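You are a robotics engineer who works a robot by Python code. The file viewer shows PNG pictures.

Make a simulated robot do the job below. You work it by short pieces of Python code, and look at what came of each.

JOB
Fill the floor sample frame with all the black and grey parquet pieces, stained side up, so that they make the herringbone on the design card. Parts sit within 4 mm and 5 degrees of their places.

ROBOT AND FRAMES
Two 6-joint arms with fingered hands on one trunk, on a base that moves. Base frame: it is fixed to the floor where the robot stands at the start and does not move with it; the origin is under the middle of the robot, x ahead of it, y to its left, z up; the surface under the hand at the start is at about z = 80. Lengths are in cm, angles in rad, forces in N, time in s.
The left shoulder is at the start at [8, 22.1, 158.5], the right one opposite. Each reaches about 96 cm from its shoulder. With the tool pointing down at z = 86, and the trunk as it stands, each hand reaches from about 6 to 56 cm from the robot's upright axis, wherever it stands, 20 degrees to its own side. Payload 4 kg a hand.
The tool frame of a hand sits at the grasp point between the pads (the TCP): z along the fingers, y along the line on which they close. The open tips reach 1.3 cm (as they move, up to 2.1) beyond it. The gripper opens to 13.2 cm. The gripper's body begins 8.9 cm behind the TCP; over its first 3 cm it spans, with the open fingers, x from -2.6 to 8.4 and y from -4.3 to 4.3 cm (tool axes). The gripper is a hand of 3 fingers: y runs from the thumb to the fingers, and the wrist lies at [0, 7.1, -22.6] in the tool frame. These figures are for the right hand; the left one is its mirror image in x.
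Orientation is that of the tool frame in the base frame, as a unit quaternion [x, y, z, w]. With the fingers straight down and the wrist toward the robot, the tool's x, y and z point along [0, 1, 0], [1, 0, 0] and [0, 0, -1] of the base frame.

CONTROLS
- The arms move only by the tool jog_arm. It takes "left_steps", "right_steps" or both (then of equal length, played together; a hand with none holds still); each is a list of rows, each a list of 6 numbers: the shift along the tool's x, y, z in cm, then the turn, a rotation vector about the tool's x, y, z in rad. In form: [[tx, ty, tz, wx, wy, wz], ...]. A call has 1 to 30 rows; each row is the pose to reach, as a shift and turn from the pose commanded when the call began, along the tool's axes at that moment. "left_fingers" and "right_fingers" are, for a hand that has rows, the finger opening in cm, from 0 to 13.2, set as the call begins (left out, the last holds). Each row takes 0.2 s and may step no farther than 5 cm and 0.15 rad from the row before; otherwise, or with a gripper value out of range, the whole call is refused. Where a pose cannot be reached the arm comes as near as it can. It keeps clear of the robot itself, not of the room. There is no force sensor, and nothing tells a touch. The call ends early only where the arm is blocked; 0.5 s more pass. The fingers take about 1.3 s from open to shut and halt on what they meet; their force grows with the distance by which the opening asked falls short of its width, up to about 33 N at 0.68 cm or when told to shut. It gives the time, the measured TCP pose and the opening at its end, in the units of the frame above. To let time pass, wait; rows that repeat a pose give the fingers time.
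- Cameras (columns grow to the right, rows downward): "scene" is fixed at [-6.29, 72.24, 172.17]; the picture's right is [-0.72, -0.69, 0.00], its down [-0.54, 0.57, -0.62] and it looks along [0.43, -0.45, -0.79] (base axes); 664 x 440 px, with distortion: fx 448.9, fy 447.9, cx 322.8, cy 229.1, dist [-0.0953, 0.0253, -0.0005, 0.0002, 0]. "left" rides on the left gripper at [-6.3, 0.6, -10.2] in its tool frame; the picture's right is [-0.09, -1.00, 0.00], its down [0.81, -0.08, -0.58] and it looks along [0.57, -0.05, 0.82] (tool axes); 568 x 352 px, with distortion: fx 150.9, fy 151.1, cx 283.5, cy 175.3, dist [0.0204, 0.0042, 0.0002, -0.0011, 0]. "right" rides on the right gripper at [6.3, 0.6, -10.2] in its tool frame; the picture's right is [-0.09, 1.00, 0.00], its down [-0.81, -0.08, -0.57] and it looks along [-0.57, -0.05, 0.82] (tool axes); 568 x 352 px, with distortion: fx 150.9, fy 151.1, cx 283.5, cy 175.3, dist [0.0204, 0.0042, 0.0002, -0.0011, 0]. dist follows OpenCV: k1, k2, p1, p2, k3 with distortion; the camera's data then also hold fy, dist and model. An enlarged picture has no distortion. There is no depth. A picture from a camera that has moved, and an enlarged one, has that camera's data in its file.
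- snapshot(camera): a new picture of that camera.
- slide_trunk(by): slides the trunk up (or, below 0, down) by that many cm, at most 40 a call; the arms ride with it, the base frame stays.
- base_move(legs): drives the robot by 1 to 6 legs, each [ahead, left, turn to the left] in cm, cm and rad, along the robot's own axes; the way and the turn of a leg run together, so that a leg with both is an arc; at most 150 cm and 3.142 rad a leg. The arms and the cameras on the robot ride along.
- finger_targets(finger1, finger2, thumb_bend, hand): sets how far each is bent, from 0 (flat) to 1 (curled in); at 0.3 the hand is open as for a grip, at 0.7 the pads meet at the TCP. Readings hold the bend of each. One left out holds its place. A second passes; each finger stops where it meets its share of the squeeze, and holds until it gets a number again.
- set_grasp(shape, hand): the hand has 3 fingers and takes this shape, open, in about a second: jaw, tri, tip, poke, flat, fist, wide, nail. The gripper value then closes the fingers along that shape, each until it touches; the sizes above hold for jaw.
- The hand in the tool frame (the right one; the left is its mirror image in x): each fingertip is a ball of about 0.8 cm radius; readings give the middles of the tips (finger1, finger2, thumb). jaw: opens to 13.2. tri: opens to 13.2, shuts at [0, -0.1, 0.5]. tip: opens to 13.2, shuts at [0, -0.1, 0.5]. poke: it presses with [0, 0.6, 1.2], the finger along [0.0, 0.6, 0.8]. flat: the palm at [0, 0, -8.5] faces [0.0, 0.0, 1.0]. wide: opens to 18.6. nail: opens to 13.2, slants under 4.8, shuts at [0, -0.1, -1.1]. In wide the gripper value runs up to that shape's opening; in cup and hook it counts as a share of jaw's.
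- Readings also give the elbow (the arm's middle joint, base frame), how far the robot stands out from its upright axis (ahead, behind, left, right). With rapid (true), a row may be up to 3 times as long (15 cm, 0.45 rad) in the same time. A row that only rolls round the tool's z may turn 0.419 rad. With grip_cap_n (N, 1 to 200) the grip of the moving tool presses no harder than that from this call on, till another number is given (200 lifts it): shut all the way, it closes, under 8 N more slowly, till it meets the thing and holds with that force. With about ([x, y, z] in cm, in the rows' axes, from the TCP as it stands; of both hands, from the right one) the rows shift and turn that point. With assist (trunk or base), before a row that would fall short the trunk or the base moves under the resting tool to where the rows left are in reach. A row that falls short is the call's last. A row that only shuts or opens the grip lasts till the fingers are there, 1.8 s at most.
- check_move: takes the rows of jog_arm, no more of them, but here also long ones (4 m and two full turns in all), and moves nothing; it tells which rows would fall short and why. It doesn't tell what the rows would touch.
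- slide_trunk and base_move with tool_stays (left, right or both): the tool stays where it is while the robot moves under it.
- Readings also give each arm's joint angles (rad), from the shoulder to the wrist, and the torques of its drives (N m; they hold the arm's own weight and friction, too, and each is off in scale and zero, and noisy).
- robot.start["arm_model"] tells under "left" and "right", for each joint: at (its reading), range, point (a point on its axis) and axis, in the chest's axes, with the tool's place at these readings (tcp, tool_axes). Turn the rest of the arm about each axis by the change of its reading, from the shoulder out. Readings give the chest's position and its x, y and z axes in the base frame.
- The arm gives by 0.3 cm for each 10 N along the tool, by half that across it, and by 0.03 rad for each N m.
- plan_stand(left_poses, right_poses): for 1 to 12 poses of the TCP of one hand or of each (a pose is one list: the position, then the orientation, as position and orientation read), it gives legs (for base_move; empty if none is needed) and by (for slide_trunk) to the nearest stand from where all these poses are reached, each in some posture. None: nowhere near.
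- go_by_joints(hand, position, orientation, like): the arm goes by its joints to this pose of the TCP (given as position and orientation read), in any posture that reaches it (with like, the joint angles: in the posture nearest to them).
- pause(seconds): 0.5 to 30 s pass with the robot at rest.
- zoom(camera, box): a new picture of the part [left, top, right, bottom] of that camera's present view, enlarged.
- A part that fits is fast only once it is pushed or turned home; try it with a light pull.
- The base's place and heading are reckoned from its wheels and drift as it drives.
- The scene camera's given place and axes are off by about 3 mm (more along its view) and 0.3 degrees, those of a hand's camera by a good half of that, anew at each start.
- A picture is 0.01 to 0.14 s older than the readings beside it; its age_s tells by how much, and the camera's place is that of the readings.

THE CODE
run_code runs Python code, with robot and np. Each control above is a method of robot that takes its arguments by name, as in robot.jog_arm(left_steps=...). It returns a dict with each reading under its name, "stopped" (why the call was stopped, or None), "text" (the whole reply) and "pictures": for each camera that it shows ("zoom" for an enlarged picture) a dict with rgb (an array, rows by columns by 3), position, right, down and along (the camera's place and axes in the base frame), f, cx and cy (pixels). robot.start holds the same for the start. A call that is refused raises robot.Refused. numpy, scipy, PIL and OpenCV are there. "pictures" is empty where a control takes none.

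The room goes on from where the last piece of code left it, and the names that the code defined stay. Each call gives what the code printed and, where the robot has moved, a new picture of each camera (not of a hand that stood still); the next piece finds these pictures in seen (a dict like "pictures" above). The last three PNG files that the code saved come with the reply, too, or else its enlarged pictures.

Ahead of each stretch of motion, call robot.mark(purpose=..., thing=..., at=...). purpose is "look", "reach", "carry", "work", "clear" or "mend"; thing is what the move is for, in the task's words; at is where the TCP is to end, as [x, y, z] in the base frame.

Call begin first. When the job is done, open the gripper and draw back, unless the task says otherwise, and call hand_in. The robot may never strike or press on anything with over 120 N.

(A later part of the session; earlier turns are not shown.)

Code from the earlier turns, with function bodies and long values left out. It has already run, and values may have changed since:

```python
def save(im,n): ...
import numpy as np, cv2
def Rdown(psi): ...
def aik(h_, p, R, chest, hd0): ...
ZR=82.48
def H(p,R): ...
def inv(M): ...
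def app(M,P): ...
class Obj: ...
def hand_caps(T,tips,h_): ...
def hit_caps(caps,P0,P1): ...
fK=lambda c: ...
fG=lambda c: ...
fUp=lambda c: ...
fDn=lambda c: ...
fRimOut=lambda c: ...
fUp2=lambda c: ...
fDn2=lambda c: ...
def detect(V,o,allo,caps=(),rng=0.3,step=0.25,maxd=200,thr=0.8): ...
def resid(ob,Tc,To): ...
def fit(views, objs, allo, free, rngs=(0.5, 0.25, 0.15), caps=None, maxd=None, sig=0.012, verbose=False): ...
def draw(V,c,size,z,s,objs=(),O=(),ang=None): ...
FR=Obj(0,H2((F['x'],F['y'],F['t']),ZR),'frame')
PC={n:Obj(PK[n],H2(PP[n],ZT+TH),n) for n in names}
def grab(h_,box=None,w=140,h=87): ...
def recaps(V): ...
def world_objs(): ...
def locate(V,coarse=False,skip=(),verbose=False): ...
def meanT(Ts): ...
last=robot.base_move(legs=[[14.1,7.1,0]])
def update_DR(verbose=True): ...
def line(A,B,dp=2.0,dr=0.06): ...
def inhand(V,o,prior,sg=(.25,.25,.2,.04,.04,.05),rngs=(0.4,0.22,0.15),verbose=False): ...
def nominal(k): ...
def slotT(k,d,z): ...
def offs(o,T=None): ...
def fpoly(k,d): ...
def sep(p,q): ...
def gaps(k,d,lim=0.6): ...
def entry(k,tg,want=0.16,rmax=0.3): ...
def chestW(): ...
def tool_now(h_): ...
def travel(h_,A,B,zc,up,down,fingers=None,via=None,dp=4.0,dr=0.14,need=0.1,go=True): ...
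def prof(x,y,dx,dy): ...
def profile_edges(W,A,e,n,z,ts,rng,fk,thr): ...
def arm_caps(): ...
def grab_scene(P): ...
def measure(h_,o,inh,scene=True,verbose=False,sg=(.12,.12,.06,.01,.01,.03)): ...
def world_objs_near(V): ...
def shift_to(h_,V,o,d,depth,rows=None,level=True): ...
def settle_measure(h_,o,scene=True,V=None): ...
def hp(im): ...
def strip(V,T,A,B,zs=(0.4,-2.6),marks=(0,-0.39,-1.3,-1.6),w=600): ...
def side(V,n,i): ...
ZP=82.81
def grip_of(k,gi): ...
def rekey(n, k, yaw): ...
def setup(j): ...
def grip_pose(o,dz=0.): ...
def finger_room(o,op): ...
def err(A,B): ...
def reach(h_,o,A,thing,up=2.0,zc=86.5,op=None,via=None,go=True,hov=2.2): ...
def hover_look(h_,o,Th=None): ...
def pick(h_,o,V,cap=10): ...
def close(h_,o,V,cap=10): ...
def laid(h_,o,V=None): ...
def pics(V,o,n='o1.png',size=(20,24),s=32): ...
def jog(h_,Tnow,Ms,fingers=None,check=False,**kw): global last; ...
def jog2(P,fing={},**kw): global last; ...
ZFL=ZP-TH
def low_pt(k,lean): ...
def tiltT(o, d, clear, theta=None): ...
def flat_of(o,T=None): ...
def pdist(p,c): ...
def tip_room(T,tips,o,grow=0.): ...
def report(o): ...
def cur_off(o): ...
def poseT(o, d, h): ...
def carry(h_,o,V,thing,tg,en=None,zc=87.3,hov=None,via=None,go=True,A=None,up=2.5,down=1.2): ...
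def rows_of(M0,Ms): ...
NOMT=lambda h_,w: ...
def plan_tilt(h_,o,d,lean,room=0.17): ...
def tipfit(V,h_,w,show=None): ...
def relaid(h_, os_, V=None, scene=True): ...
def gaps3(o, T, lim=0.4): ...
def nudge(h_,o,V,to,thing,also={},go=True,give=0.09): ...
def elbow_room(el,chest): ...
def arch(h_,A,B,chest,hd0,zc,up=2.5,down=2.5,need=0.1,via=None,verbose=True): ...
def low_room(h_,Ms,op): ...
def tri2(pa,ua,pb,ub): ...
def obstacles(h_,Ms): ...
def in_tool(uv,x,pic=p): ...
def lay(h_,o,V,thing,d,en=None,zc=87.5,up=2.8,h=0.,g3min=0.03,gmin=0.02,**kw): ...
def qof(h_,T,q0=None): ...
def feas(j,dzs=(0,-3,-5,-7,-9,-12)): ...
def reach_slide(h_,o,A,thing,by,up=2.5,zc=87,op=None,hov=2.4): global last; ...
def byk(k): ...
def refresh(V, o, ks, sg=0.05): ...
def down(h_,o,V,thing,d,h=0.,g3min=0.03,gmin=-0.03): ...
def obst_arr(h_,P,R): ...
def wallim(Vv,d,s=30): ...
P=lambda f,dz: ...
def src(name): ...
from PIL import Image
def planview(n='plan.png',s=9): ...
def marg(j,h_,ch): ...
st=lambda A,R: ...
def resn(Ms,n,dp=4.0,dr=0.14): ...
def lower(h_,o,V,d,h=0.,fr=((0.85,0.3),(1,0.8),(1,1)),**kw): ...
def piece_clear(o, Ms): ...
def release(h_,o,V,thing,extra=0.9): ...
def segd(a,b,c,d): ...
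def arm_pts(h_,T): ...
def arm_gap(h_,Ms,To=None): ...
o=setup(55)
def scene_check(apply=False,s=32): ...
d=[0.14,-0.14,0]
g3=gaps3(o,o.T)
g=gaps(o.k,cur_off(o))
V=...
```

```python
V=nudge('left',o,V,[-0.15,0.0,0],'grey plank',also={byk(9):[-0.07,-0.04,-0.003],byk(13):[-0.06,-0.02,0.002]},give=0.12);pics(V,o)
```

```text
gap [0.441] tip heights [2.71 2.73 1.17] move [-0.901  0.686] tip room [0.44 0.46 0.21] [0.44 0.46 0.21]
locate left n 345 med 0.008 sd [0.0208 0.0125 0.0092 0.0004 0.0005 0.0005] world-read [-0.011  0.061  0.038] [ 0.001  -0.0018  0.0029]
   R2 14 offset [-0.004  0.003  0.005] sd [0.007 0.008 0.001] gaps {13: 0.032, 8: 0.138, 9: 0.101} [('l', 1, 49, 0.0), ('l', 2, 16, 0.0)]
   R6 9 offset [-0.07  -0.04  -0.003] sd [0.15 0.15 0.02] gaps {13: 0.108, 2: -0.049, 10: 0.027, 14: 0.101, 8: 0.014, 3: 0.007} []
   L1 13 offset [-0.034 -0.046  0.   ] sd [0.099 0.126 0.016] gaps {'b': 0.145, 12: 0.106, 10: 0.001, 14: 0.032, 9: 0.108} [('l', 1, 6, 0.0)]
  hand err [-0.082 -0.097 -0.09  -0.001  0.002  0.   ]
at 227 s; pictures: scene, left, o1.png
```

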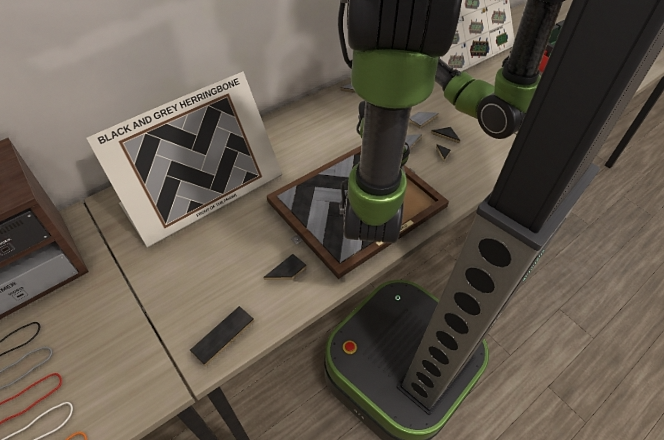

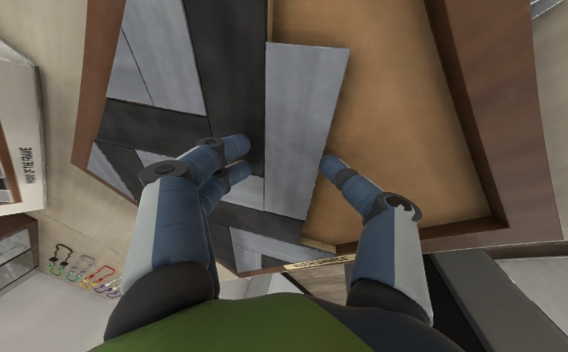

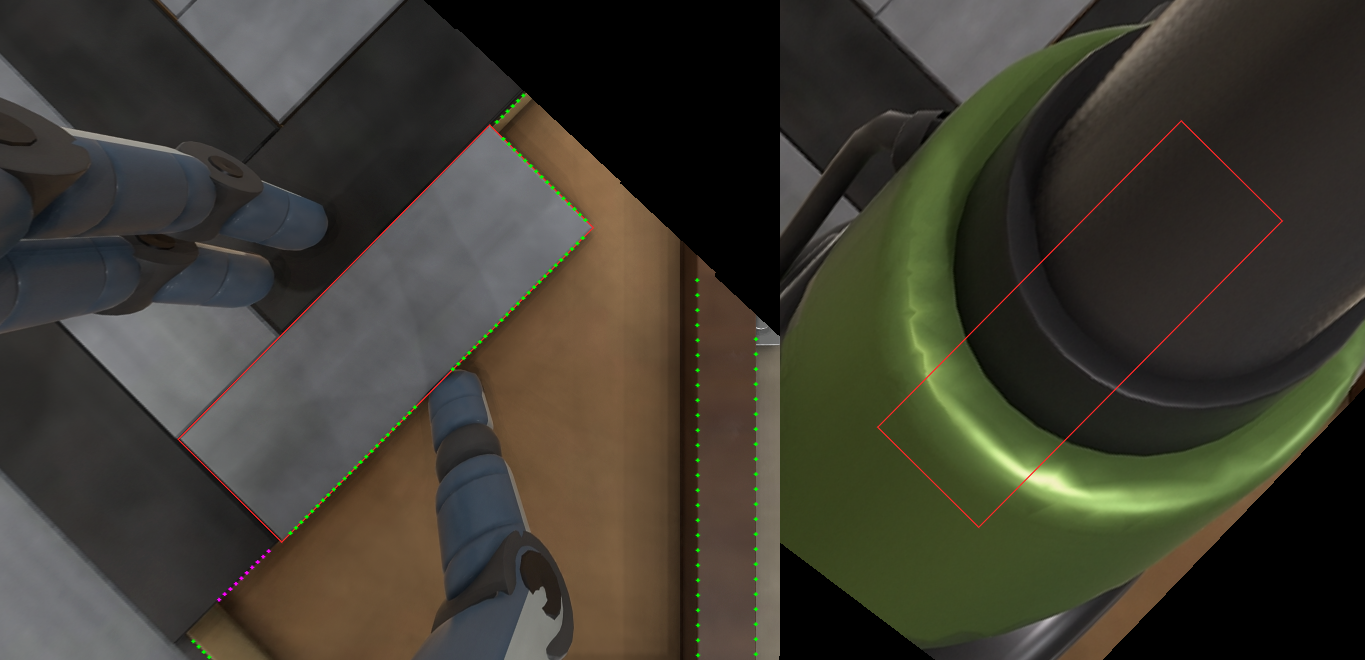

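```python
byk(9).T=slotT(9,[0.0,-0.10,-0.003],ZP);byk(13).T=slotT(13,[-0.011,-0.065,0.003],ZP)
print([(x['o'].k,x['i'],len(x['r']),round(float(np.median(x['r'])),3)) for x in V.f['O']])
relaid('left',[byk(8)],V,scene=False)
o=setup(35)
reach('left',o,V.tool,'black plank',up=2.6,zc=87.0,go=False)
```

```text
[(0, 0, 9, 0.001), (0, 0, 30, -0.009), (0, 1, 30, 0.017), (0, 1, 30, -0.007), (0, 2, 41, -0.006), (0, 3, 14, -0.008), (12, 2, 4, 0.004), (1, 0, 16, 0.013), (1, 2, 23, 0.001), (10, 3, 24, 0.007), (7, 1, 24, 0.041), (7, 2, 17, 0.001), (8, 1, 10, -0.043), (11, 2, 23, 0.001), (5, 0, 18, 0.003), (6, 0, 23, -0.008), (4, 0, 9, 0.002)]
   R4 8 offset [-0.088  0.014 -0.008] sd [0.088 0.123 0.013] gaps {14: 0.141, 7: 0.0, 9: 0.01, 3: -0.002, 4: 0.002} [('l', 1, 10, 0.0)]
finger room 9.0
left turn 146 deg, tilt 0.00, margins 0.42 0.36 0.61, q7 1.55>1.82, elbow z>111 via [56. 30.] 0
lowest 1.3 elbow room 3.4 rows 21 card, wall (16.0, 33.0) other hand 10.9 {}
[]
at 227 s; pictures: scene
```

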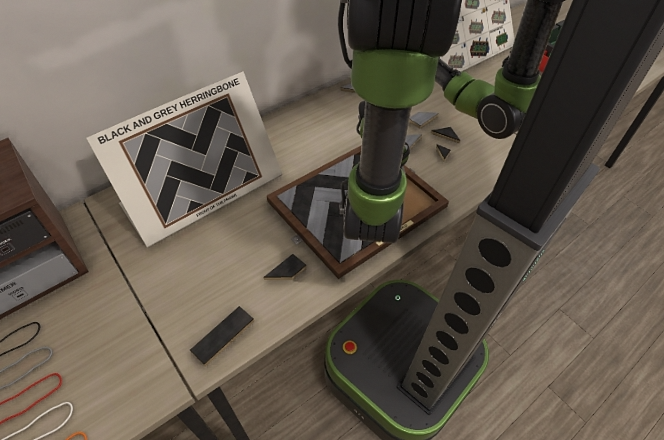

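```python
V=reach('left',o,V.tool,'black plank',up=2.8,zc=87.0);pics(V,o)
```

```text
finger room 9.0
left turn 146 deg, tilt 0.00, margins 0.42 0.36 0.61, q7 1.55>1.82, elbow z>111 via [56. 30.] 0
lowest 1.5 elbow room 3.4 rows 21 card, wall (16.0, 33.0) other hand 10.9 {}
locate left n 238 med 0.003 sd [0.0324 0.0138 0.0169 0.0007 0.0025 0.0003] world-read [ 0.008 -0.119 -0.079] [-0.     -0.0006 -0.0001]
  hover err [-0.02  -0.132 -0.091 -0.001 -0.005  0.004]
  piece refit [-0.    -0.002 -0.   ] 144 0.002
at 231 s; pictures: scene, left, o1.png
```

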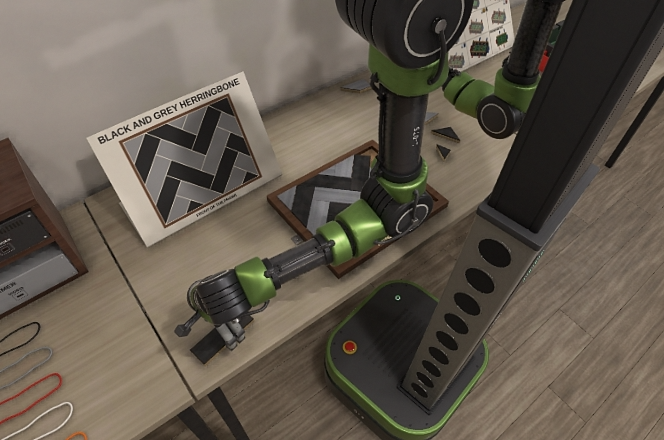

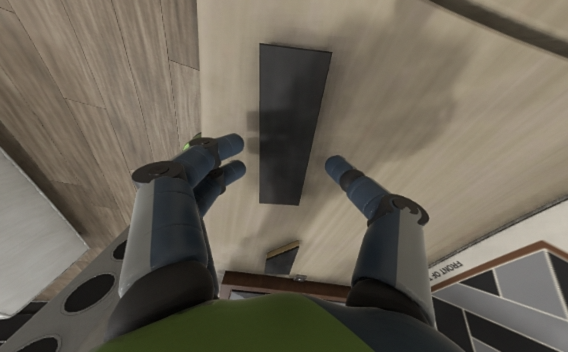

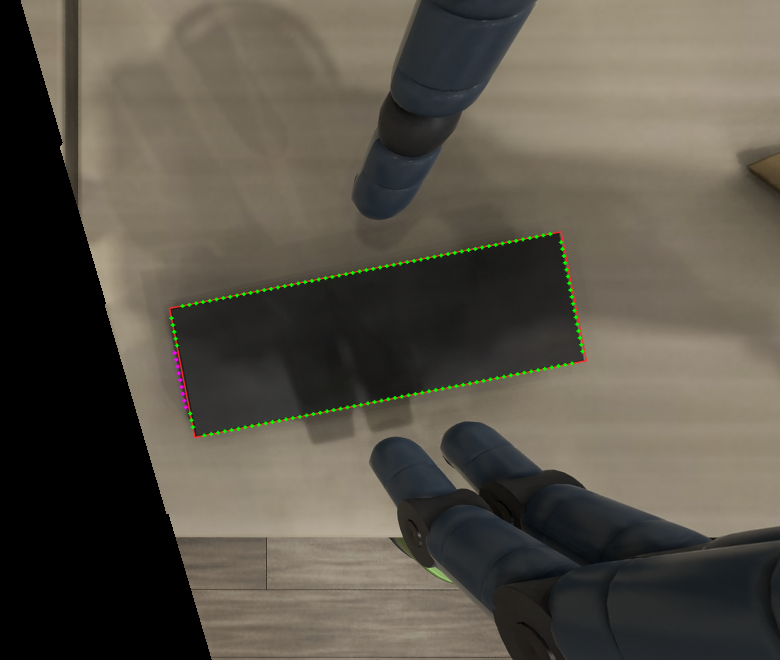

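```python
V=pick('left',o,V,10)
if o.held:
    for d in ([0.08,0.0,0],[0.12,0.02,0],[0.1,0.04,0],[0.2,0.06,0]): print(d,gaps(15,d))
    plan_tilt('left',o,[0.1,0.02,0],[1,-1]);pics(V,o)
```

```text
locate left n 182 med 0.003 sd [0.0287 0.0162 0.0168 0.0009 0.0026 0.0006] world-read [-0.022 -0.141  0.027] [-0.0013 -0.0014 -0.0008]
  grip pose err [ 0.029 -0.033  0.035  0.    -0.003  0.003]
locate left n 37 med 0.002 sd [0.0942 0.1641 0.0881 0.0025 0.0027 0.0033] world-read [-0.083 -0.087  0.071] [ 0.     -0.0008  0.0012]
  grip 4.42 hand moved [-0.061  0.044  0.043  0.001  0.001  0.002]
piece L5 n 120 med 0.003 sd [0.0047 0.0115 0.013  0.0022 0.0037 0.0009] moved [-0.051  0.073  0.051 -0.002 -0.     0.003] top z 81.623 tips z [-0.15 -0.19 -0.1 ]
[0.08, 0.0, 0] {'f': 0.1, 14: 0.108, 7: 0.169, 8: 0.19}
[0.12, 0.02, 0] {'f': 0.12, 14: 0.122, 7: 0.211, 8: 0.204}
[0.1, 0.04, 0] {'f': 0.14, 14: 0.094, 7: 0.211, 8: 0.176}
[0.2, 0.06, 0] {'f': 0.16, 14: 0.151, 7: 0.296, 8: 0.232}
theta 0.23 clear 0.04 tip room [0.2  0.19 0.24] [0.33 0.32 0.12] q [-1.11 -0.22 -0.    1.78  0.46 -1.48  1.71] margin 0.52
at 235 s; pictures: scene, left, o1.png
```

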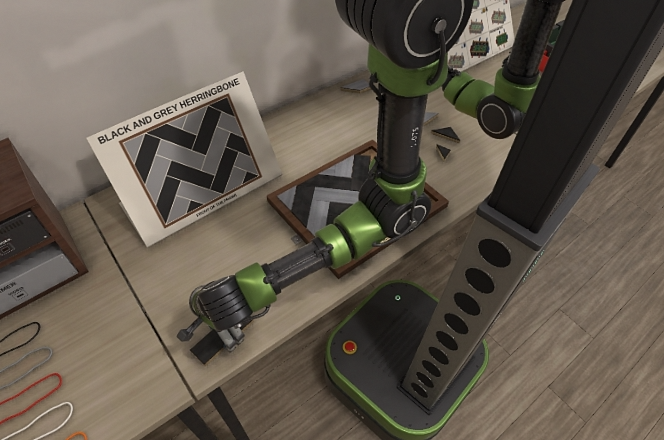

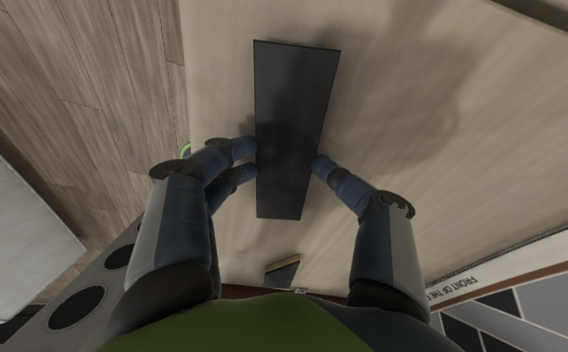

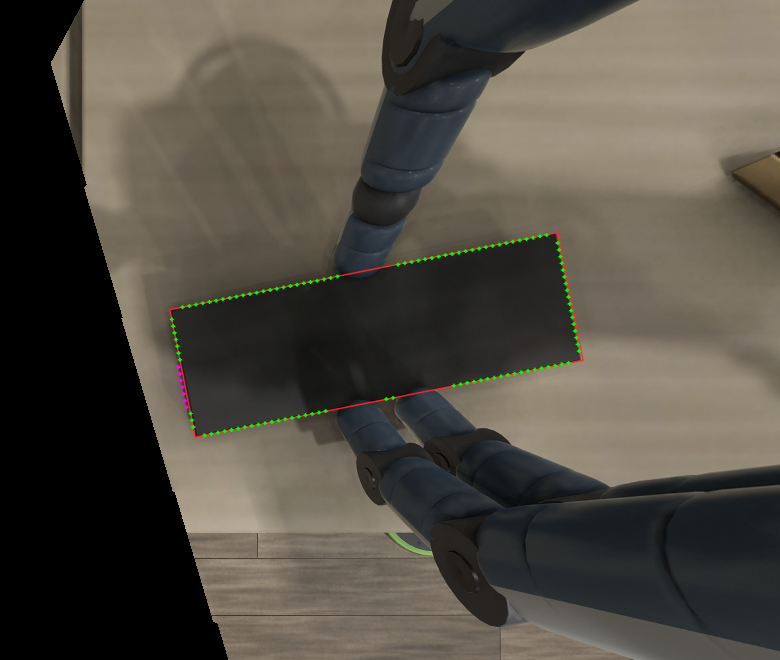

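```python
uv=lambda u,v,t=0.:np.array([(u+v)/2**.5,(u-v)/2**.5,t])
UV=lambda d:np.round([(d[0]+d[1])/2**.5,(d[0]-d[1])/2**.5,d[2]],3)
o.clear=0.1
for u,v,t in ((.12,-.04,-.006),(.16,-.03,-.004),(.2,-.02,-.004),(.16,-.05,0)):
    d=uv(u,v,t);print(u,v,t,gaps(15,d),gaps3(o,poseT(o,d,0)))
d=uv(.17,-.03,-.004)
carry('left',o,V,'black plank',d,en=d+[0.12,0,0],zc=87.8,up=3.0,go=False)
```

```text
0.12 -0.04 -0.006 {'f': 0.233, 14: -0.003, 7: 0.235, 8: 0.077} {'f': 0.087, 14: 0.122, 7: 0.235, 8: 0.202}
0.16 -0.03 -0.004 {'f': 0.248, 14: 0.012, 7: 0.28, 8: 0.093} {'f': 0.102, 14: 0.137, 7: 0.28, 8: 0.218}
0.2 -0.02 -0.004 {'f': 0.269, 14: 0.021, 7: 0.32, 8: 0.102} {'f': 0.123, 14: 0.147, 7: 0.32, 8: 0.228}
0.16 -0.05 0 {'f': 0.248, 14: 0.002, 7: 0.272, 8: 0.083} {'f': 0.103, 14: 0.127, 7: 0.272, 8: 0.21}
entry [ 0.22  0.14 -0.  ] {'f': 0.255, 14: 0.096, 7: 0.375, 8: 0.177} target {'f': 0.255, 14: 0.012, 7: 0.29, 8: 0.093}
left turn -146 deg, tilt 0.00, margins 0.61 0.46 0.47, q7 1.78>1.73, elbow z>112 via [61. 27.] 0
lowest 1.6 elbow room 3.7 rows 21 card, wall (15.7, 33.5) other hand 15.0 {}
[]
at 235 s; pictures: scene
```

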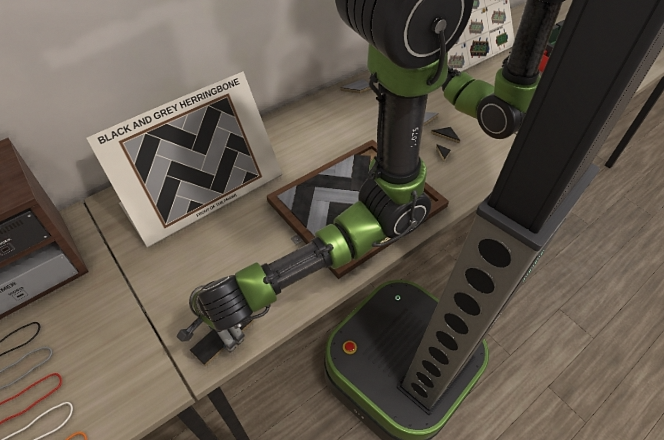

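```python
V=carry('left',o,V,'black plank',d,en=d+[0.18,0.05,0],zc=87.8,up=3.0);pics(V,o)
```

```text
entry [ 0.28  0.19 -0.  ] {'f': 0.305, 14: 0.103, 7: 0.453, 8: 0.184} target {'f': 0.255, 14: 0.012, 7: 0.29, 8: 0.093}
left turn -146 deg, tilt 0.00, margins 0.61 0.46 0.47, q7 1.78>1.73, elbow z>112 via [61. 27.] 0
lowest 1.6 elbow room 3.8 rows 21 card, wall (15.7, 33.5) other hand 14.9 {}
locate left n 282 med 0.007 sd [0.024  0.0156 0.0117 0.0007 0.0009 0.0005] world-read [0.037 0.039 0.035] [0.001  0.0004 0.0024]
  piece: hand-only [ 0.532 -0.519 -0.009] scene pts 0 edges [('l', 0, 14, 0.007), ('l', 1, 41, -0.002), ('l', 2, 16, 0.001), ('l', 3, 31, -0.002)] slip [ 0.031  0.016 -0.042  0.003  0.008  0.001] grip 4.42
  flat offset [ 0.257 -0.256 -0.008] corners over floor [2.86 1.79 1.7  2.77] gaps {'f': -0.128, 14: 0.395, 7: 0.114, 8: 0.474}
  tip room [1.93 1.91 2.05]
  hover err [-0.448  0.114 -0.012 -0.002  0.008 -0.006]
at 239 s; pictures: scene, left, o1.png
```

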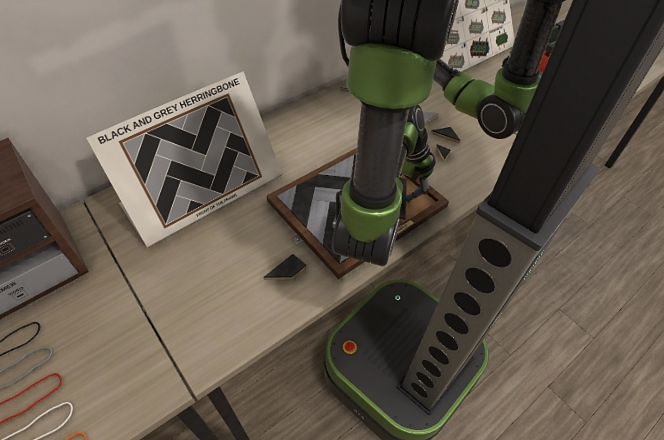

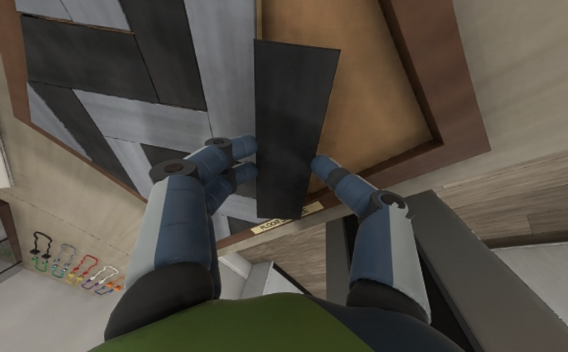

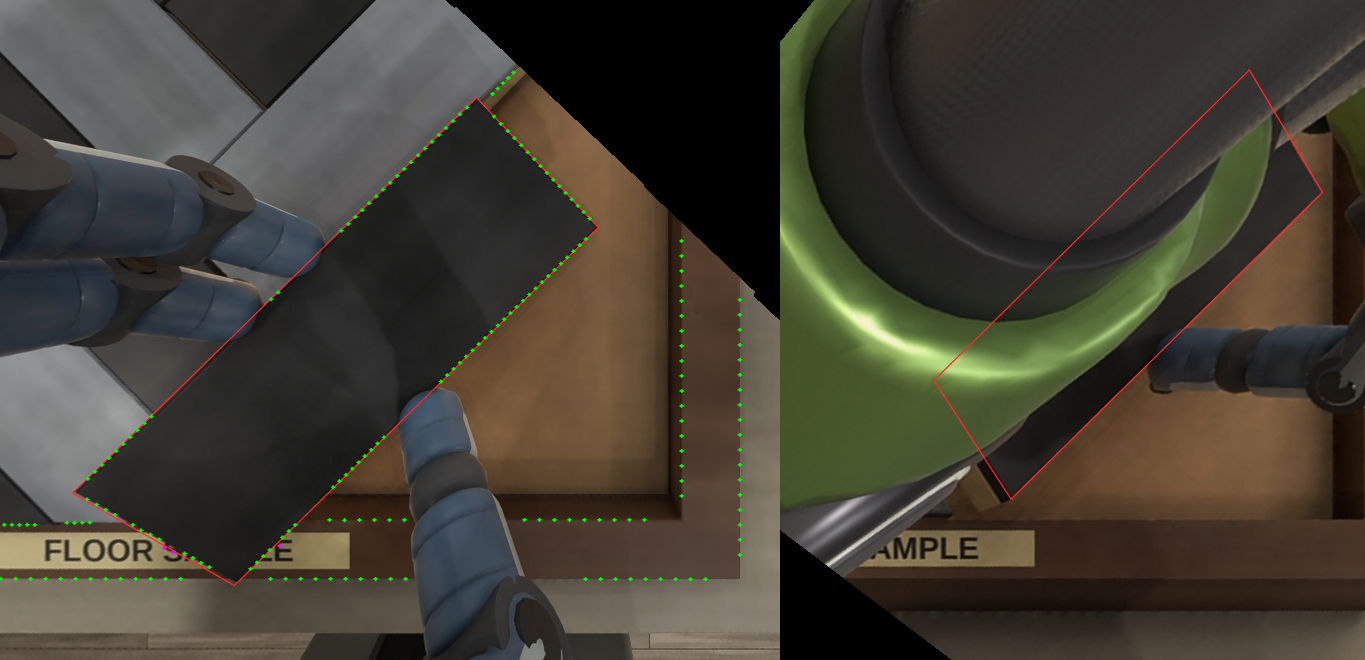

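```python
V=lower('left',o,V,uv(.19,-.02,-.004),h=0.06,fr=((0.9,0.1),(1,0.4),(1,0.85),(1,1)))
g3=gaps3(o,o.T);print(g3,UV(cur_off(o)));pics(V,o)
```

```text
locate left n 266 med 0.005 sd [0.023  0.0156 0.0115 0.0007 0.0009 0.0005] world-read [-0.039  0.047 -0.001] [0.0002 0.0015 0.0029]
  piece: hand-only [ 0.305 -0.118 -0.007] scene pts 0 edges [('l', 0, 15, 0.001), ('l', 1, 41, 0.001), ('l', 2, 16, 0.001), ('l', 3, 23, 0.0)] slip [-0.02   0.004  0.05   0.008 -0.003  0.002] grip 4.42
  flat offset [ 0.039  0.159 -0.007] corners over floor [1.33 0.25 0.29 1.37] gaps {'f': 0.284, 14: -0.052, 7: 0.252, 8: 0.029}
  tip room [0.4  0.37 0.52]
  asked [ 0.413  0.08  -1.584 -0.001 -0.005 -0.006] err [ 0.021  0.069  0.059  0.004  0.005 -0.004] torq [-0.44, 5.02, 0.15, 10.71, 0.45, -0.11, 0.06]
{'f': 0.152, 14: 0.076, 7: 0.249, 8: 0.155} [ 0.14  -0.085 -0.007]
at 241 s; pictures: scene, left, o1.png
```

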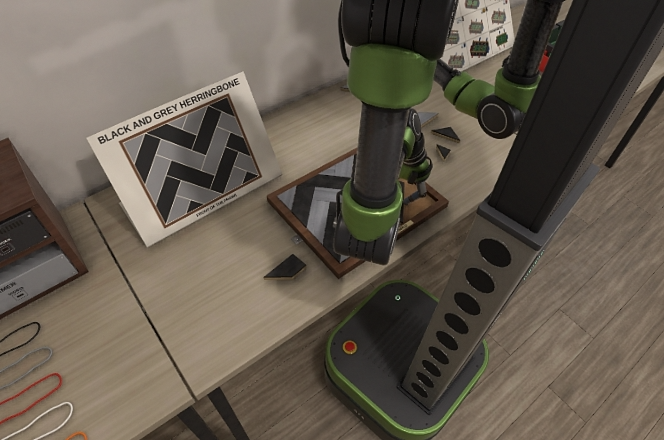

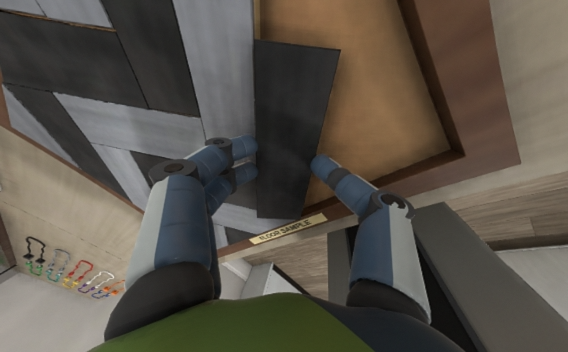

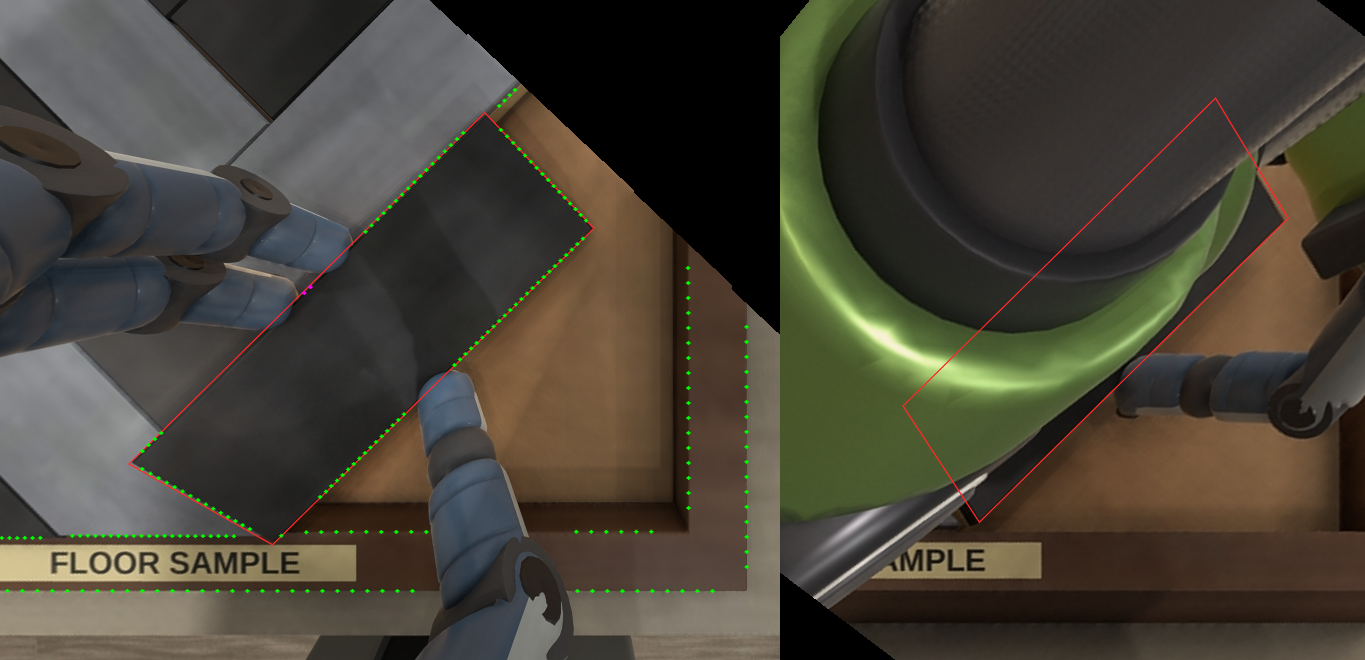

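```python
V=lower('left',o,V,uv(.14,-.05,-.006),h=0.03,fr=((1,1),))
g3=gaps3(o,o.T);print(g3,UV(cur_off(o)))
if min(g3.values())>0.05:
    V=release('left',o,V,'black plank');print(UV(offs(o)));nudge('left',o,V,[-0.06,-0.03,0],'black plank',go=False,give=0.12)
pics(V,o)
```

```text
locate left n 262 med 0.006 sd [0.022  0.0155 0.0114 0.0007 0.0008 0.0005] world-read [0.101 0.07  0.012] [0.0007 0.0016 0.0028]
  piece: hand-only [ 0.229 -0.133 -0.007] scene pts 0 edges [('l', 0, 15, 0.001), ('l', 1, 41, 0.001), ('l', 2, 16, 0.001), ('l', 3, 24, -0.003)] slip [-0.009  0.001  0.027  0.004 -0.002  0.001] grip 4.42
  flat offset [-0.035  0.152 -0.008] corners over floor [1.19 0.1  0.19 1.28] gaps {'f': 0.278, 14: -0.099, 7: 0.194, 8: -0.019}
  tip room [0.25 0.23 0.38]
  asked [-0.022 -0.023 -0.141  0.001  0.003 -0.001] err [ 0.022  0.096 -0.007 -0.001 -0.002 -0.002] torq [-0.25, 5.73, 0.25, 9.91, 0.47, -0.01, 0.04]
{'f': 0.126, 14: 0.03, 7: 0.185, 8: 0.11} [ 0.083 -0.132 -0.008]
at 242 s; pictures: scene, o1.png
```

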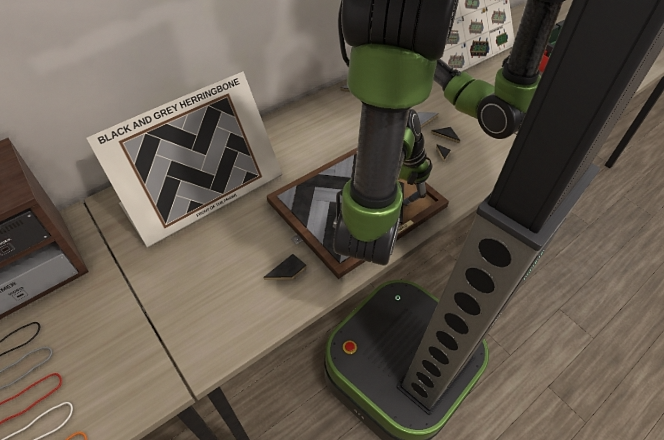

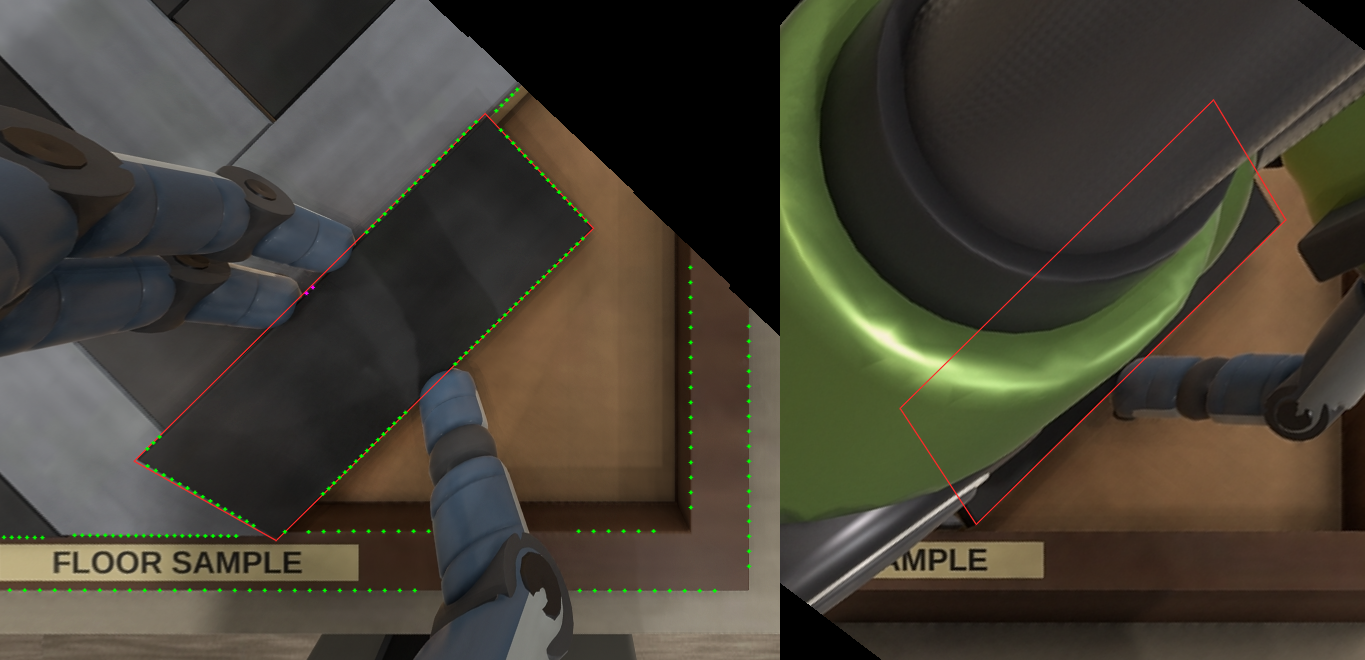

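```python
V=release('left',o,V,'black plank');print(UV(offs(o)));nudge('left',o,V,[-0.06,-0.03,0],'black plank',go=False,give=0.12)
pics(V,o)
```

```text
locate left n 262 med 0.006 sd [0.0221 0.0155 0.0117 0.0007 0.0008 0.0005] world-read [0.102 0.069 0.01 ] [0.0004 0.0015 0.0029]
  free fit: top [-0.01 -0.    0.01  0.  ] sd z [0.15  0.028 0.029]
  laid L5 15 sd [0.007 0.008 0.001] edges [('l', 1, 55, 0.0), ('l', 2, 17, 0.0)]
  offset [ 0.079  0.062 -0.013] gaps {'f': 0.207, 14: 0.032, 7: 0.199, 8: 0.089}
  shift on release [ 0.114 -0.09  -0.006]
[ 0.1    0.012 -0.013]
gap [0.675] tip heights [2.6  2.6  1.14] move [-0.701  0.47 ] tip room [0.33 0.33 0.18] [0.33 0.33 0.18]
at 243 s; pictures: scene, left, o1.png
```

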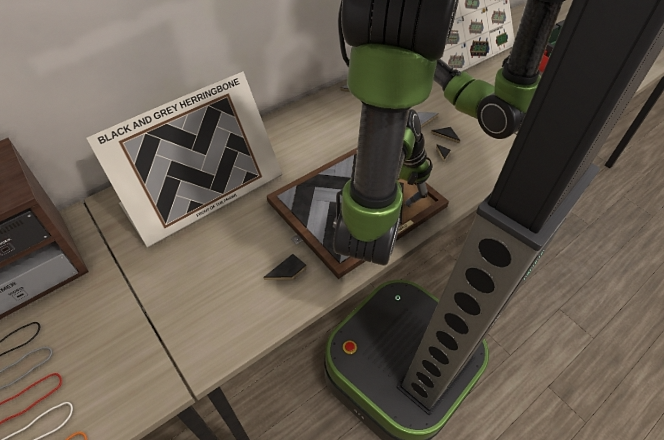

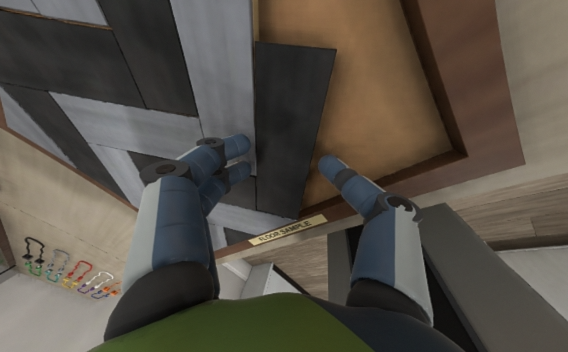

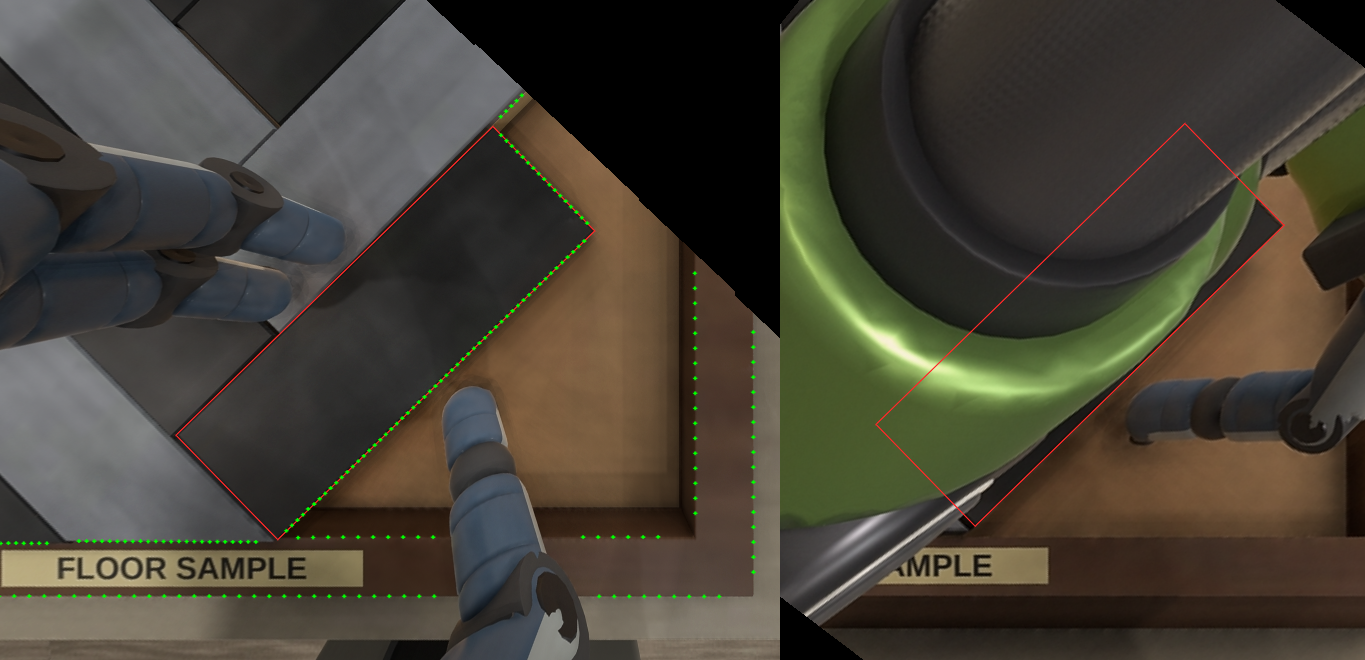

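```python
def nudge(h_,o,V,to,thing,also={},go=True,give=0.12,expect=None):
    tips=NOMT(h_,last[h_+'_grip_width']);X=app(inv(FR.T)@V.tool,tips);low=[0,1] if X[0,2]<X[2,2] else [2]
    d=offs(o);p=fpoly(o.k,d);gp=[pdist(p,X[i,:2])-(0.8 if i<2 else 0.88) for i in low];n=-o.lean
    m1=n*(np.mean(gp)+give);m2=m1+np.asarray(to)[:2]-d[:2];A=V.tool;W_=lambda m:H(A[:3,3]+FR.T[:3,:3]@np.r_[m,0],A[:3,:3]);B=W_(m2)
    print('gap',np.round(gp,3),'tip heights',(X[:,2]+ZR-ZFL).round(2),'move',m2.round(3),'tip room',tip_room(V.tool,tips,o),tip_room(B,tips,o))
    if not go: return
    robot.mark(purpose='work',thing=thing,at=B[:3,3].tolist())
    jog(h_,A,[W_(m1*0.9),W_(m1+(m2-m1)*0.55),B])
    o.T=slotT(o.k,np.r_[to[:2],0] if expect is None else expect,ZP)
    for q,t in also.items(): q.T=slotT(q.k,t,ZP)
    V=relaid(h_,[o]+list(also));print('  hand err',err(V.tool,B),[(q.k,UV(offs(q))) for q in [o]+list(also)]);return V
V=nudge('left',o,V,uv(-0.27,-0.19),'black plank',also={byk(14):uv(-0.03,-0.05,0.003)},give=0.15,expect=uv(-0.06,-0.1));pics(V,o)
```

```text
gap [0.675] tip heights [2.6  2.6  1.14] move [-0.988  0.465] tip room [0.33 0.33 0.18] [0.33 0.33 0.18]
locate left n 269 med 0.006 sd [0.0374 0.0241 0.0178 0.0008 0.001  0.0007] world-read [-0.073  0.058  0.012] [0.0005 0.0015 0.0027]
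   L5 15 offset [-0.036  0.06  -0.006] sd [0.007 0.008 0.001] gaps {'f': 0.18, 14: -0.022, 7: 0.131, 8: 0.05} [('l', 1, 48, 0.0), ('l', 2, 17, 0.001)]
   R2 14 offset [ 0.005 -0.048 -0.003] sd [0.101 0.127 0.018] gaps {13: 0.052, 15: -0.022, 8: 0.129, 9: 0.034} [('l', 1, 4, 0.001)]
  hand err [-0.009 -0.064  0.042  0.     0.    -0.   ] [(15, array([ 0.017, -0.068, -0.006])), (14, array([-0.03 ,  0.038, -0.003]))]
at 244 s; pictures: scene, left, o1.png
```

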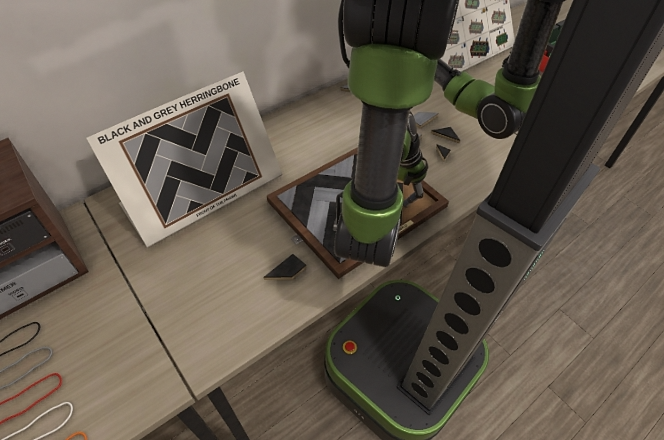

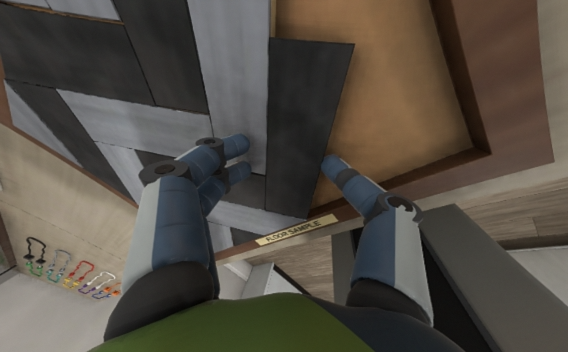

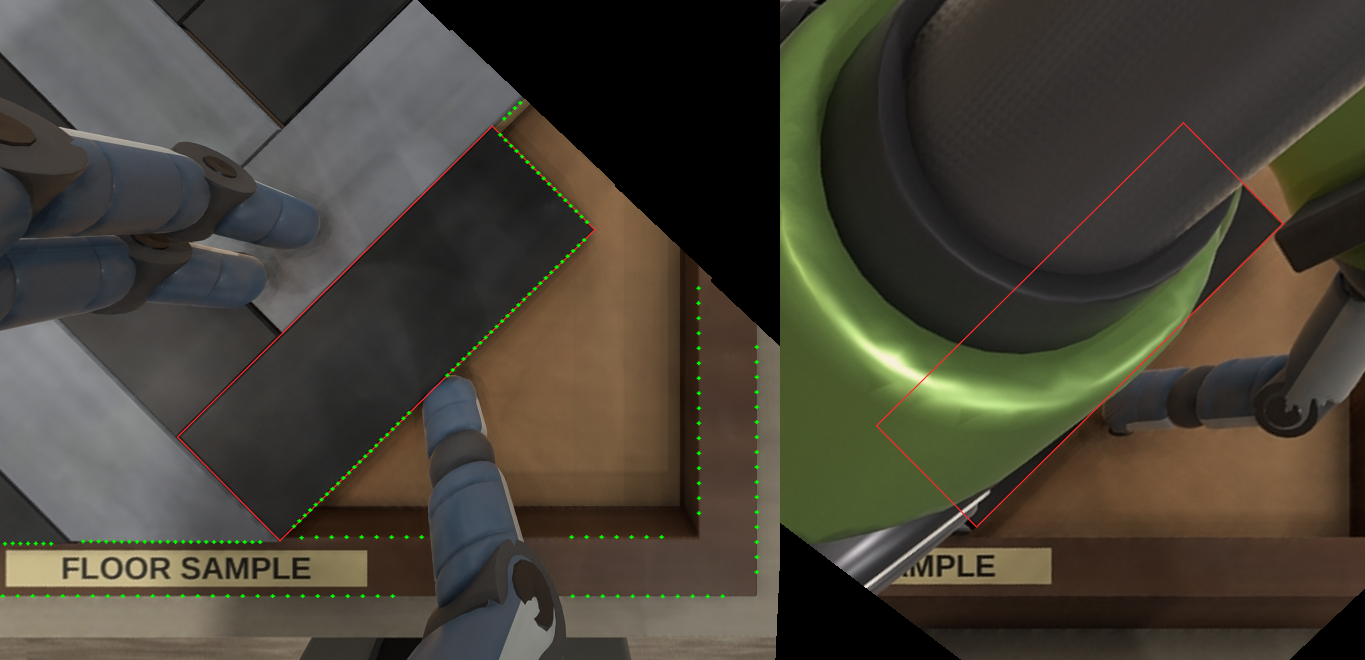

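```python
byk(14).T=slotT(14,uv(-0.01,-0.02,-0.002),ZP)
print(last['stands out'],last['robot x, y, heading'])
plans={'A':[(77,'right'),(128,'right'),(123,'right'),(24,'left'),(111,'right'),(126,'right')],
'A2':[(77,'right'),(128,'right'),(123,'left'),(24,'left'),(111,'left'),(126,'right')],
'A3':[(77,'right'),(128,'right'),(109,'right'),(24,'left'),(125,'right'),(126,'right')],
'A4':[(77,'right'),(128,'right'),(123,'right'),(24,'left'),(111,'left'),(126,'right')],
'B':[(121,'left'),(128,'right'),(79,'right'),(24,'left'),(111,'left'),(126,'right')],
'B2':[(121,'left'),(128,'right'),(79,'right'),(24,'left'),(111,'right'),(126,'right')],
'B3':[(120,'left'),(128,'right'),(79,'right'),(24,'left'),(111,'left'),(126,'right')],
'C':[(107,'left'),(128,'right'),(79,'right'),(24,'left'),(125,'right'),(126,'right')],
'C2':[(107,'left'),(128,'right'),(79,'right'),(24,'left'),(125,'left'),(126,'right')]}
cache={}
def mc(j,h_,ch):
    k=(j,h_,ch)
    if k not in cache: cache[k]=marg(j,h_,ch)
    return cache[k]
for n,pl in plans.items():
    res=[]
    for bx in (8,10,12,14,16,18):
        for by in (-14,-12,-10,-7):
            for z in (150,152,154,156,158):
                r=[mc(j,h_,(bx,by,z)) for j,h_ in pl];m=min(min(a[0],b[0]) for a,b in r);e=min(min(a[2],b[2]) for a,b in r);res.append((min(m,e*0.06),bx,by,z,r))
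    res.sort(key=lambda x:-x[0])
    for x in res[:2]: print(n,np.round(x[0],2),x[1:4],' '.join('%.2f/%.2f(%.1f>%.1f)'%(a[0],b[0],a[1],b[1]) for a,b in x[4]),'er',round(min(min(a[2],b[2]) for a,b in x[4])))
```

```text
[49.9, 29.0, 33.2, 38.8] [13.97, 7.33, -0.004]
A 0.15 (16, -14, 158) 0.19/0.30(-2.4>-1.9) 0.54/0.54(2.1>1.3) 0.81/0.20(-2.2>-0.7) 0.34/0.31(-0.8>2.7) 0.19/0.38(-2.8>-1.0) 0.46/0.64(0.9>1.4) er 2
A 0.15 (14, -14, 156) 0.21/0.36(-2.5>-2.0) 0.55/0.45(2.1>1.3) 0.70/0.16(-2.3>-0.8) 0.26/0.40(-0.8>2.6) 0.15/0.36(-2.9>-1.1) 0.41/0.58(1.0>1.4) er 3
A2 0.14 (16, -14, 158) 0.19/0.30(-2.4>-1.9) 0.54/0.54(2.1>1.3) 0.74/0.22(-1.6>-2.8) 0.34/0.31(-0.8>2.7) 0.14/0.55(-1.6>2.5) 0.46/0.64(0.9>1.4) er 2
A2 0.13 (12, -14, 154) 0.21/0.42(-2.5>-2.1) 0.57/0.37(2.1>1.3) 0.86/0.13(-1.8>2.9) 0.19/0.46(-0.8>2.5) 0.34/0.57(-1.8>2.4) 0.36/0.52(1.0>1.4) er 4
A3 0.15 (16, -14, 158) 0.19/0.30(-2.4>-1.9) 0.54/0.54(2.1>1.3) 0.19/0.20(-2.8>-0.7) 0.34/0.31(-0.8>2.7) 0.81/0.38(-2.2>-1.0) 0.46/0.64(0.9>1.4) er 2
A3 0.15 (14, -14, 156) 0.21/0.36(-2.5>-2.0) 0.55/0.45(2.1>1.3) 0.15/0.16(-2.9>-0.8) 0.26/0.40(-0.8>2.6) 0.70/0.36(-2.3>-1.1) 0.41/0.58(1.0>1.4) er 3
A4 0.16 (14, -14, 156) 0.21/0.36(-2.5>-2.0) 0.55/0.45(2.1>1.3) 0.70/0.16(-2.3>-0.8) 0.26/0.40(-0.8>2.6) 0.25/0.56(-1.7>2.4) 0.41/0.58(1.0>1.4) er 3
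A4 0.14 (16, -14, 158) 0.19/0.30(-2.4>-1.9) 0.54/0.54(2.1>1.3) 0.81/0.20(-2.2>-0.7) 0.34/0.31(-0.8>2.7) 0.14/0.55(-1.6>2.5) 0.46/0.64(0.9>1.4) er 2
B 0.2 (14, -14, 156) 0.80/0.33(-1.7>0.9) 0.55/0.45(2.1>1.3) 0.21/0.82(-2.5>1.8) 0.26/0.40(-0.8>2.6) 0.25/0.56(-1.7>2.4) 0.41/0.58(1.0>1.4) er 3
B 0.19 (12, -14, 154) 0.86/0.24(-1.8>0.9) 0.57/0.37(2.1>1.3) 0.21/0.78(-2.5>1.7) 0.19/0.46(-0.8>2.5) 0.34/0.57(-1.8>2.4) 0.36/0.52(1.0>1.4) er 4
B2 0.15 (16, -14, 158) 0.74/0.41(-1.6>0.8) 0.54/0.54(2.1>1.3) 0.19/0.76(-2.4>1.8) 0.34/0.31(-0.8>2.7) 0.19/0.38(-2.8>-1.0) 0.46/0.64(0.9>1.4) er 2
B2 0.15 (14, -14, 156) 0.80/0.33(-1.7>0.9) 0.55/0.45(2.1>1.3) 0.21/0.82(-2.5>1.8) 0.26/0.40(-0.8>2.6) 0.15/0.36(-2.9>-1.1) 0.41/0.58(1.0>1.4) er 3
B3 0.2 (14, -14, 156) 0.32/0.44(0.8>-1.0) 0.55/0.45(2.1>1.3) 0.21/0.82(-2.5>1.8) 0.26/0.40(-0.8>2.6) 0.25/0.56(-1.7>2.4) 0.41/0.58(1.0>1.4) er 3
B3 0.19 (12, -14, 154) 0.25/0.48(0.8>-1.1) 0.57/0.37(2.1>1.3) 0.21/0.78(-2.5>1.7) 0.19/0.46(-0.8>2.5) 0.34/0.57(-1.8>2.4) 0.36/0.52(1.0>1.4) er 4
C 0.2 (14, -14, 156) 0.25/0.33(-1.7>0.9) 0.55/0.45(2.1>1.3) 0.21/0.82(-2.5>1.8) 0.26/0.40(-0.8>2.6) 0.70/0.36(-2.3>-1.1) 0.41/0.58(1.0>1.4) er 3
C 0.19 (12, -14, 154) 0.34/0.24(-1.8>0.9) 0.57/0.37(2.1>1.3) 0.21/0.78(-2.5>1.7) 0.19/0.46(-0.8>2.5) 0.58/0.34(-2.4>-1.2) 0.36/0.52(1.0>1.4) er 4
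C2 0.2 (14, -14, 156) 0.25/0.33(-1.7>0.9) 0.55/0.45(2.1>1.3) 0.21/0.82(-2.5>1.8) 0.26/0.40(-0.8>2.6) 0.80/0.56(-1.7>2.4) 0.41/0.58(1.0>1.4) er 3
C2 0.19 (12, -14, 154) 0.34/0.24(-1.8>0.9) 0.57/0.37(2.1>1.3) 0.21/0.78(-2.5>1.7) 0.19/0.46(-0.8>2.5) 0.86/0.57(-1.8>2.4) 0.36/0.52(1.0>1.4) er 4
at 244 s; pictures: none, as the robot has not moved
```

```python
TR=tool_now('right');P_=np.array([TR[:3,3]+[0,-21*s,7] for s in np.linspace(0,1,8)])
print(obst_arr('right',P_,np.array([TR[:3,:3]]*8))[0].round(1))
for p,y in (([50,50,88.],36),([52,48,88.],50),([50,52,88.],20),([55,45,88.],20),([48,50,88],110)):
    q,m,el=aik('left',np.array(p,float),Rdown(np.radians(y)),chestW(),0.);print(p,y,q.round(2),round(float(m),2),el.round(0))
for p,y in (([50,30,88.],36),([50,35,88.],36),([45,35,90.],36)):
    q,m,el=aik('left',np.array(p,float),Rdown(np.radians(y)),chestW(),0.);q2,m2,el2=aik('left',np.array(p,float)+[0,0,7],Rdown(np.radians(y)),np.array([14,-14,156.]),0.);print(p,y,q.round(2),round(float(m),2),q2.round(2),round(float(m2),2),el2.round(0))
z=robot.zoom(camera='scene',box=[380,0,664,188]);Image.fromarray(z['pictures']['zoom']['rgb']).save('z1.png')
z=robot.snapshot(camera='right');Image.fromarray(z['pictures']['right']['rgb']).resize((1136,704)).save('z2.png')
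```

```text
[29.8 26.8 23.9 20.9 17.9 15.  12.1  9.2]
[50, 50, 88.0] 36 [ 0.64  0.11  0.    1.52 -0.01 -2.33 -0.01] -0.32 [ 28.  34. 112.]
[52, 48, 88.0] 50 [ 0.61  0.12  0.    1.52  0.22 -2.3   0.35] -0.29 [ 28.  34. 112.]
[50, 52, 88.0] 20 [ 0.63  0.14  0.    1.49 -0.24 -2.29 -0.38] -0.28 [ 29.  34. 113.]
[55, 45, 88.0] 20 [ 0.43  0.16  0.    1.47 -0.07 -2.32 -0.11] -0.31 [ 30.  33. 113.]
[48, 50, 88] 110 [ 0.86 -0.04 -0.    1.7   0.65 -1.96  1.22] 0.05 [ 23.  31. 112.]
[50, 30, 88.0] 36 [ 0.15 -0.1  -0.    1.76  0.39 -2.26  0.63] -0.25 [ 0.65  0.12  0.    1.51 -0.02 -2.33 -0.03] -0.32 [ 28.  13. 119.]
[50, 35, 88.0] 36 [ 0.29 -0.07 -0.    1.73  0.29 -2.31  0.46] -0.3 [ 0.74  0.21  0.    1.4  -0.09 -2.3  -0.15] -0.29 [ 30.  16. 120.]
[45, 35, 90.0] 36 [ 0.34 -0.2  -0.    1.91  0.27 -2.37  0.42] -0.36 [ 0.82  0.11  0.    1.58 -0.17 -2.38 -0.27] -0.37 [ 27.  14. 119.]
at 244 s; pictures: z1.png, z2.png
```

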